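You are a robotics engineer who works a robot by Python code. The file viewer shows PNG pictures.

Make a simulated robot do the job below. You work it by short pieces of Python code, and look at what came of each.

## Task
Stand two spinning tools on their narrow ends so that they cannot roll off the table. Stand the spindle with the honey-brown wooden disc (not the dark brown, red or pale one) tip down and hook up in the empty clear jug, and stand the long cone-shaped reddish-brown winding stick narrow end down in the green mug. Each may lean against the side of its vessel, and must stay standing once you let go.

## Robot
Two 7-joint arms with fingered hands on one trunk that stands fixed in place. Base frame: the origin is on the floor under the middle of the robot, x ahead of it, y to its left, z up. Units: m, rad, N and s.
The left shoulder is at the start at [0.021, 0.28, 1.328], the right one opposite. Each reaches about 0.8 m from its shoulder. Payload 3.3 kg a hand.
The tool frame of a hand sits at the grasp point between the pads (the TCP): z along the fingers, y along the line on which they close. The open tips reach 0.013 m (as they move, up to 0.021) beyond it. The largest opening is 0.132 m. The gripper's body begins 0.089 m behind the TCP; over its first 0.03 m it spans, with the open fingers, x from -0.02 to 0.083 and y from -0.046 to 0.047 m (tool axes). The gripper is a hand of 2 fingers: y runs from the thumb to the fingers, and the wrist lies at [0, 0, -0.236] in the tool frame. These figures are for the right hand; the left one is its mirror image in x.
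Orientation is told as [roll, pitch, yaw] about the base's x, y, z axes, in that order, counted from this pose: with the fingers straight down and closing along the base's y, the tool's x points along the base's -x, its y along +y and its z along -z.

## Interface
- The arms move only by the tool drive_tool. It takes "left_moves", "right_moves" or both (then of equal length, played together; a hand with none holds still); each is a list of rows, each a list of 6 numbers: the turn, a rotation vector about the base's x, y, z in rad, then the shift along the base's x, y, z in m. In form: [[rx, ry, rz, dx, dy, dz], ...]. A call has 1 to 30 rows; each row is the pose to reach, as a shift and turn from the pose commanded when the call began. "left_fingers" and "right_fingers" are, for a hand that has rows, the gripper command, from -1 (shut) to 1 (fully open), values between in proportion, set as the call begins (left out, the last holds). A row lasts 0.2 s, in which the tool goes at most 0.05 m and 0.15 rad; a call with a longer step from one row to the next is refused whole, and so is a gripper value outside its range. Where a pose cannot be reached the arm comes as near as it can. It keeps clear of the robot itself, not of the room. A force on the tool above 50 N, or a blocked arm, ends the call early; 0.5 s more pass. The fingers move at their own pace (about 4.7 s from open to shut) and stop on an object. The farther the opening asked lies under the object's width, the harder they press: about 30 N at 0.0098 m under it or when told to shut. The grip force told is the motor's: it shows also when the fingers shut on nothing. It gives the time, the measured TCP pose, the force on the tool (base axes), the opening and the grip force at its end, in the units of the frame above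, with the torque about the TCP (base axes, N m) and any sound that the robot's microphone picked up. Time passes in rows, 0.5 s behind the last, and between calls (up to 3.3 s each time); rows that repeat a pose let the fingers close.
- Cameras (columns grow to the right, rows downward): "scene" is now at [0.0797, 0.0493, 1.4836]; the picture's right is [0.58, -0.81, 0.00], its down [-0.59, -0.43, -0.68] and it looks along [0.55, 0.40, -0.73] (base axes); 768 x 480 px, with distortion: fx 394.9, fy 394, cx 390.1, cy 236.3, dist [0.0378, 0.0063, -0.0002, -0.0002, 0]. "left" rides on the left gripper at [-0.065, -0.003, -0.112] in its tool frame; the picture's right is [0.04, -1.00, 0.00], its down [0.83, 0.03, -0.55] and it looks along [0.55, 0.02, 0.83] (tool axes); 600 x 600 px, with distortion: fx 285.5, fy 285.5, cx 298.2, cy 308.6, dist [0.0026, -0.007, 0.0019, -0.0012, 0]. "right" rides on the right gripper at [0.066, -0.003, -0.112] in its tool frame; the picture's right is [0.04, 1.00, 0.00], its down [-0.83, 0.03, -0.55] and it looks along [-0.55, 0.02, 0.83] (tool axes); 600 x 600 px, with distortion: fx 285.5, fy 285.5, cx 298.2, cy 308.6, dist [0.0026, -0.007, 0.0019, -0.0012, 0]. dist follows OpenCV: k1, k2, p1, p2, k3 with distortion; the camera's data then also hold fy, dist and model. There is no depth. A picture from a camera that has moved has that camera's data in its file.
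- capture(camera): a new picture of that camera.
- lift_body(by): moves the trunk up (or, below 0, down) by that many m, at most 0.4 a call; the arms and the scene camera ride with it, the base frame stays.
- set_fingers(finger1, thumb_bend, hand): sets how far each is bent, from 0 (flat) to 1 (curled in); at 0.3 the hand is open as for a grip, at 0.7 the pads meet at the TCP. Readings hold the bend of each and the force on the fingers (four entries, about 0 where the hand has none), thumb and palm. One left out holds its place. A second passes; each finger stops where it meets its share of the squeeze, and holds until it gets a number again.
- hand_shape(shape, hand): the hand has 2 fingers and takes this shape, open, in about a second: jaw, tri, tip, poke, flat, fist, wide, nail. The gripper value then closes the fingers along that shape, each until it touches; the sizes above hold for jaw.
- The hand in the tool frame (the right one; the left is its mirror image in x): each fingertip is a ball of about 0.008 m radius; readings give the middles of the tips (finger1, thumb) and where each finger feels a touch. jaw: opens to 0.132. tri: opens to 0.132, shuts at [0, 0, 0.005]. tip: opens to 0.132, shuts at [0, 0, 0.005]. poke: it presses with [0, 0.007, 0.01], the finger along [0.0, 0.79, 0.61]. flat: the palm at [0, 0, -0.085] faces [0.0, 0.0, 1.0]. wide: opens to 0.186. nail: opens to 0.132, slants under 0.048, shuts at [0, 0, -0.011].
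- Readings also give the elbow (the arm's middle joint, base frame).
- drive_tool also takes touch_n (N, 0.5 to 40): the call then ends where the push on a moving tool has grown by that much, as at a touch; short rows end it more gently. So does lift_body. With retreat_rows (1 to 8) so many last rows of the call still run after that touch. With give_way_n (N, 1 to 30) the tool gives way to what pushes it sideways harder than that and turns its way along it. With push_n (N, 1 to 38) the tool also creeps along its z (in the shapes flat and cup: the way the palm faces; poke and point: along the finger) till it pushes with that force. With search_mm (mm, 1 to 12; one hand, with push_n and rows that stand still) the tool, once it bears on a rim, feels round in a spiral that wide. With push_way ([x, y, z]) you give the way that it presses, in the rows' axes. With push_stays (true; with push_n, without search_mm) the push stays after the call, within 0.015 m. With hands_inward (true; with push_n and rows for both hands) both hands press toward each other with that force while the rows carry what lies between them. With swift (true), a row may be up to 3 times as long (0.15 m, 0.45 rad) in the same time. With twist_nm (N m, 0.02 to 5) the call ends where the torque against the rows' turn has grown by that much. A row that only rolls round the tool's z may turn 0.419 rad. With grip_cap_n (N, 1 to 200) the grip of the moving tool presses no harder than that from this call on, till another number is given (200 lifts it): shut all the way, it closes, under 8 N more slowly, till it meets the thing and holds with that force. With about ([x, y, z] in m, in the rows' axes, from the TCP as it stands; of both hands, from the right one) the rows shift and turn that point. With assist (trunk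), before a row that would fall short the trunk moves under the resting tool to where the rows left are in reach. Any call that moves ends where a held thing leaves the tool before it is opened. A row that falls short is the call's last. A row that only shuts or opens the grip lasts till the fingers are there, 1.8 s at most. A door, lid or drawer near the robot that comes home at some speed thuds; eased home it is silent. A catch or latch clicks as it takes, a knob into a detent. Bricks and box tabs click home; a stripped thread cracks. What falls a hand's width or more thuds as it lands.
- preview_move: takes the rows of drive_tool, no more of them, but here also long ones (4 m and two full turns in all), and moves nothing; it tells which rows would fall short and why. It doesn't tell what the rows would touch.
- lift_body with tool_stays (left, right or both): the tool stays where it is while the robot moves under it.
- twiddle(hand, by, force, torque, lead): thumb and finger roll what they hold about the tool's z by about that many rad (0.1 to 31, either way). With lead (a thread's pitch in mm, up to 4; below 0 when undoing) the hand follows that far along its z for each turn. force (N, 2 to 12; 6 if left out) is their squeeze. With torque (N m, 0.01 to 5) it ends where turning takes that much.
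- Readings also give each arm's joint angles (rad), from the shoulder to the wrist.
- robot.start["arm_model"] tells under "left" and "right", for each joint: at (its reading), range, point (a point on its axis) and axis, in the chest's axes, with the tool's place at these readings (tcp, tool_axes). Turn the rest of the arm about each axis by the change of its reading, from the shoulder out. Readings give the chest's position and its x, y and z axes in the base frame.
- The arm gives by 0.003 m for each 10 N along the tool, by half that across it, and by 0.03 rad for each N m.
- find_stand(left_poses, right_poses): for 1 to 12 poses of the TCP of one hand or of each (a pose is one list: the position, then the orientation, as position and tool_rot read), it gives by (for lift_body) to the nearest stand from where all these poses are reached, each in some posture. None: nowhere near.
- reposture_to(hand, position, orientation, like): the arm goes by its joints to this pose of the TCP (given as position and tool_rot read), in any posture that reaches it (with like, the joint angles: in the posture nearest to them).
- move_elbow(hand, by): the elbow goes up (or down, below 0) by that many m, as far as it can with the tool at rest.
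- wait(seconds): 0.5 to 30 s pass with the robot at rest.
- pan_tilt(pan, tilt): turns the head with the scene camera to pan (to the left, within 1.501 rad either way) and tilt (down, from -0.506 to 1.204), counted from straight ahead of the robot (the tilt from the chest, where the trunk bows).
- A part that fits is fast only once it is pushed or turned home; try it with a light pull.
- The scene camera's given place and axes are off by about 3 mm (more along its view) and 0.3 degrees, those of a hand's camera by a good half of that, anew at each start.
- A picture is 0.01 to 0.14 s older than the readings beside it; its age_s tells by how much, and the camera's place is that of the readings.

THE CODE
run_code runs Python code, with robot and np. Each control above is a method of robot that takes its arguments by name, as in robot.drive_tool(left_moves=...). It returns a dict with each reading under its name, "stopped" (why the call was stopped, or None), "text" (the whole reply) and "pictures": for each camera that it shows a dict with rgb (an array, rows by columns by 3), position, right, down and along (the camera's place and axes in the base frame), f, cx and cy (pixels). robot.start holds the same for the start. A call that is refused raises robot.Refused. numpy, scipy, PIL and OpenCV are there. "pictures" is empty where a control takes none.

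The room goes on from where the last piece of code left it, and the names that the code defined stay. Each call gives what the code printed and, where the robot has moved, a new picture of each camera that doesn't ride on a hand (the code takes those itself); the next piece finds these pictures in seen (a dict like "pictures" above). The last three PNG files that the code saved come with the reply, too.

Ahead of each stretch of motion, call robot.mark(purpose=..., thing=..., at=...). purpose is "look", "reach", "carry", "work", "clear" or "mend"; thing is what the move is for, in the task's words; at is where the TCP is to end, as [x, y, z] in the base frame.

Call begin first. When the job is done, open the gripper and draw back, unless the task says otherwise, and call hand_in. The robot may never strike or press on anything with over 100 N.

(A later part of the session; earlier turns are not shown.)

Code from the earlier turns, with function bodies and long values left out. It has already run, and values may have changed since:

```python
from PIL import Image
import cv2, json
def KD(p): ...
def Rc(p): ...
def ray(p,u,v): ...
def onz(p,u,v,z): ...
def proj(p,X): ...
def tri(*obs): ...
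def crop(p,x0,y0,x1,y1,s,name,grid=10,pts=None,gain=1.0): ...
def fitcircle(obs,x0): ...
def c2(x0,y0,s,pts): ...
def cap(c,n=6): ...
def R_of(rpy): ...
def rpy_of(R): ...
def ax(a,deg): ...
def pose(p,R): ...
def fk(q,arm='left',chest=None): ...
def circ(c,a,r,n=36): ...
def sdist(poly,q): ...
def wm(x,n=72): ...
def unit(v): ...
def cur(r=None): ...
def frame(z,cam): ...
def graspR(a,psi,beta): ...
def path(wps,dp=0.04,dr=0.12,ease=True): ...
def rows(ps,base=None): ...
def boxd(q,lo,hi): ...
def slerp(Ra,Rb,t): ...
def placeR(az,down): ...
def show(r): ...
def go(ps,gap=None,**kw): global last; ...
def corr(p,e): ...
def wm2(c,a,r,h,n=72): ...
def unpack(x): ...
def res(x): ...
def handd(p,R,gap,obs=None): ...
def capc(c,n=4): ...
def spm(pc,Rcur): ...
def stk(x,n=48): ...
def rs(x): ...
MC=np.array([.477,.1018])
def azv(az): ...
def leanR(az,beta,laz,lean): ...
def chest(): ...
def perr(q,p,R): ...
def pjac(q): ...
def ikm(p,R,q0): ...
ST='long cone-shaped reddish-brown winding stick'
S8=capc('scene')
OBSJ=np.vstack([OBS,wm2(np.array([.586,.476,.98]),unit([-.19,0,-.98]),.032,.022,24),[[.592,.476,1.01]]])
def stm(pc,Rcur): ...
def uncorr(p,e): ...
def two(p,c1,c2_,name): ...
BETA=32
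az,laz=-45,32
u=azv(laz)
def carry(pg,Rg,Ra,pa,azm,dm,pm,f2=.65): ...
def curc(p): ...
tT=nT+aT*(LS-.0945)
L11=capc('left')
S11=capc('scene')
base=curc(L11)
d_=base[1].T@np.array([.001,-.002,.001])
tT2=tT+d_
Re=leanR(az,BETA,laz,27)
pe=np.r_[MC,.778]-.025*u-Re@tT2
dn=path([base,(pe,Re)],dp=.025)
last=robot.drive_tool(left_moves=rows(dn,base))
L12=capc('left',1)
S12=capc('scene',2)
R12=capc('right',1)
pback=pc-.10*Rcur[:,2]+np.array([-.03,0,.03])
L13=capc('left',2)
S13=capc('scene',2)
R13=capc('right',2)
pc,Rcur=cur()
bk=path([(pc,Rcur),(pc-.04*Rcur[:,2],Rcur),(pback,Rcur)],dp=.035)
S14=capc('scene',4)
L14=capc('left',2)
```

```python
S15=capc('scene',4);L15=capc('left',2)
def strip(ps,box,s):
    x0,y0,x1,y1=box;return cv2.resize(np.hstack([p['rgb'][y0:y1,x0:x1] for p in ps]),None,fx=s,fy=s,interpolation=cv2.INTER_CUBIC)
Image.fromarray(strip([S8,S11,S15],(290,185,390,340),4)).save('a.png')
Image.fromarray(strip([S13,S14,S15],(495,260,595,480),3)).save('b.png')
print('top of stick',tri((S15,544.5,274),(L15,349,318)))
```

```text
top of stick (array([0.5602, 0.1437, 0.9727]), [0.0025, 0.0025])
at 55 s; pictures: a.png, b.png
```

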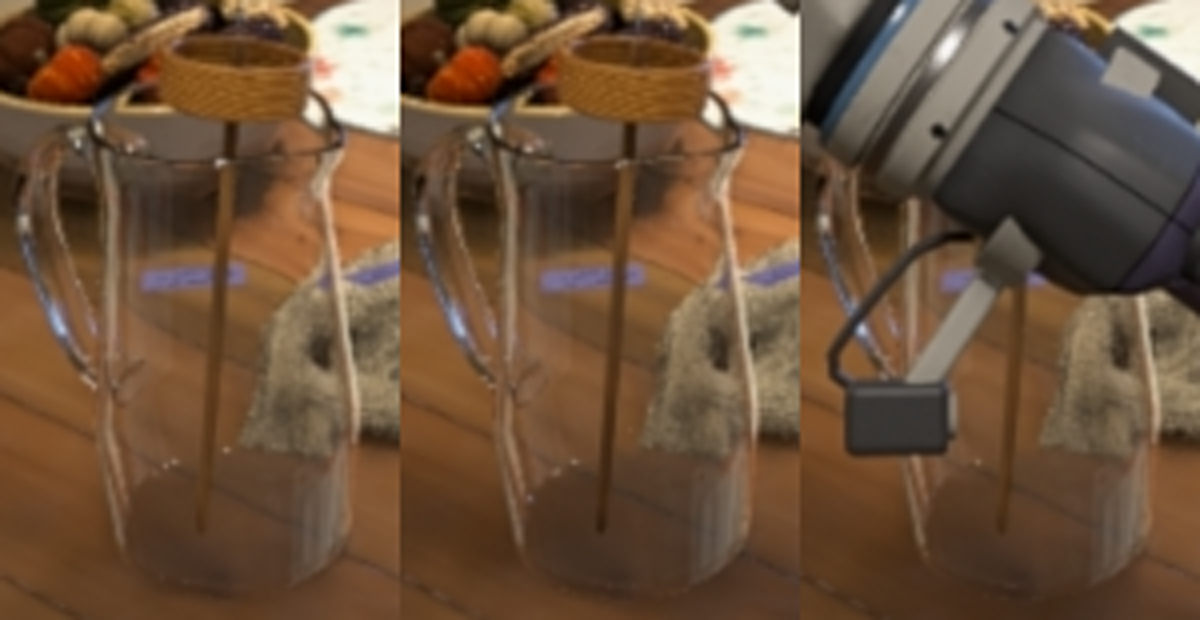

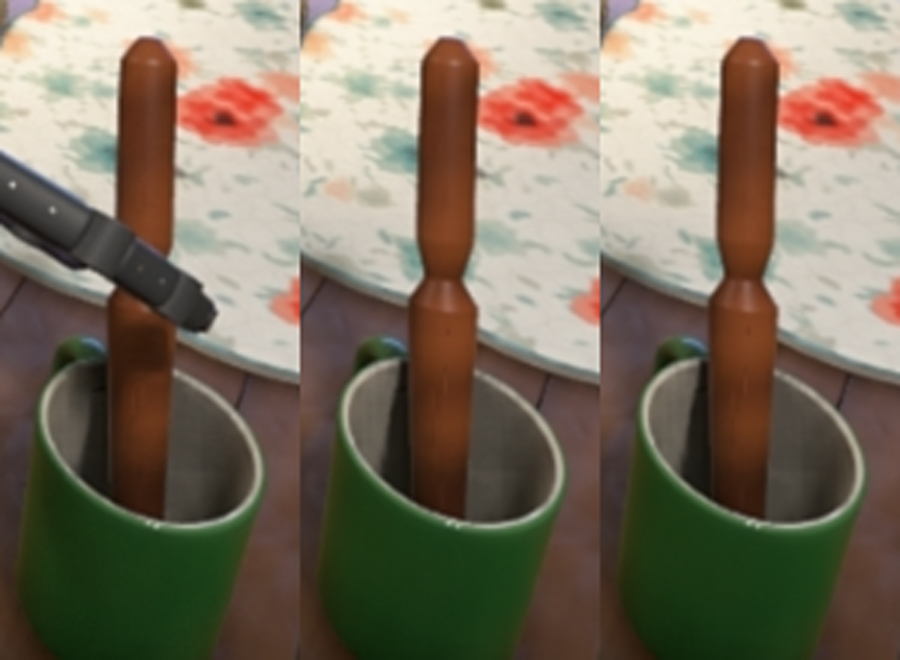

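Request:
hand_in()

```text
Handed in.
```

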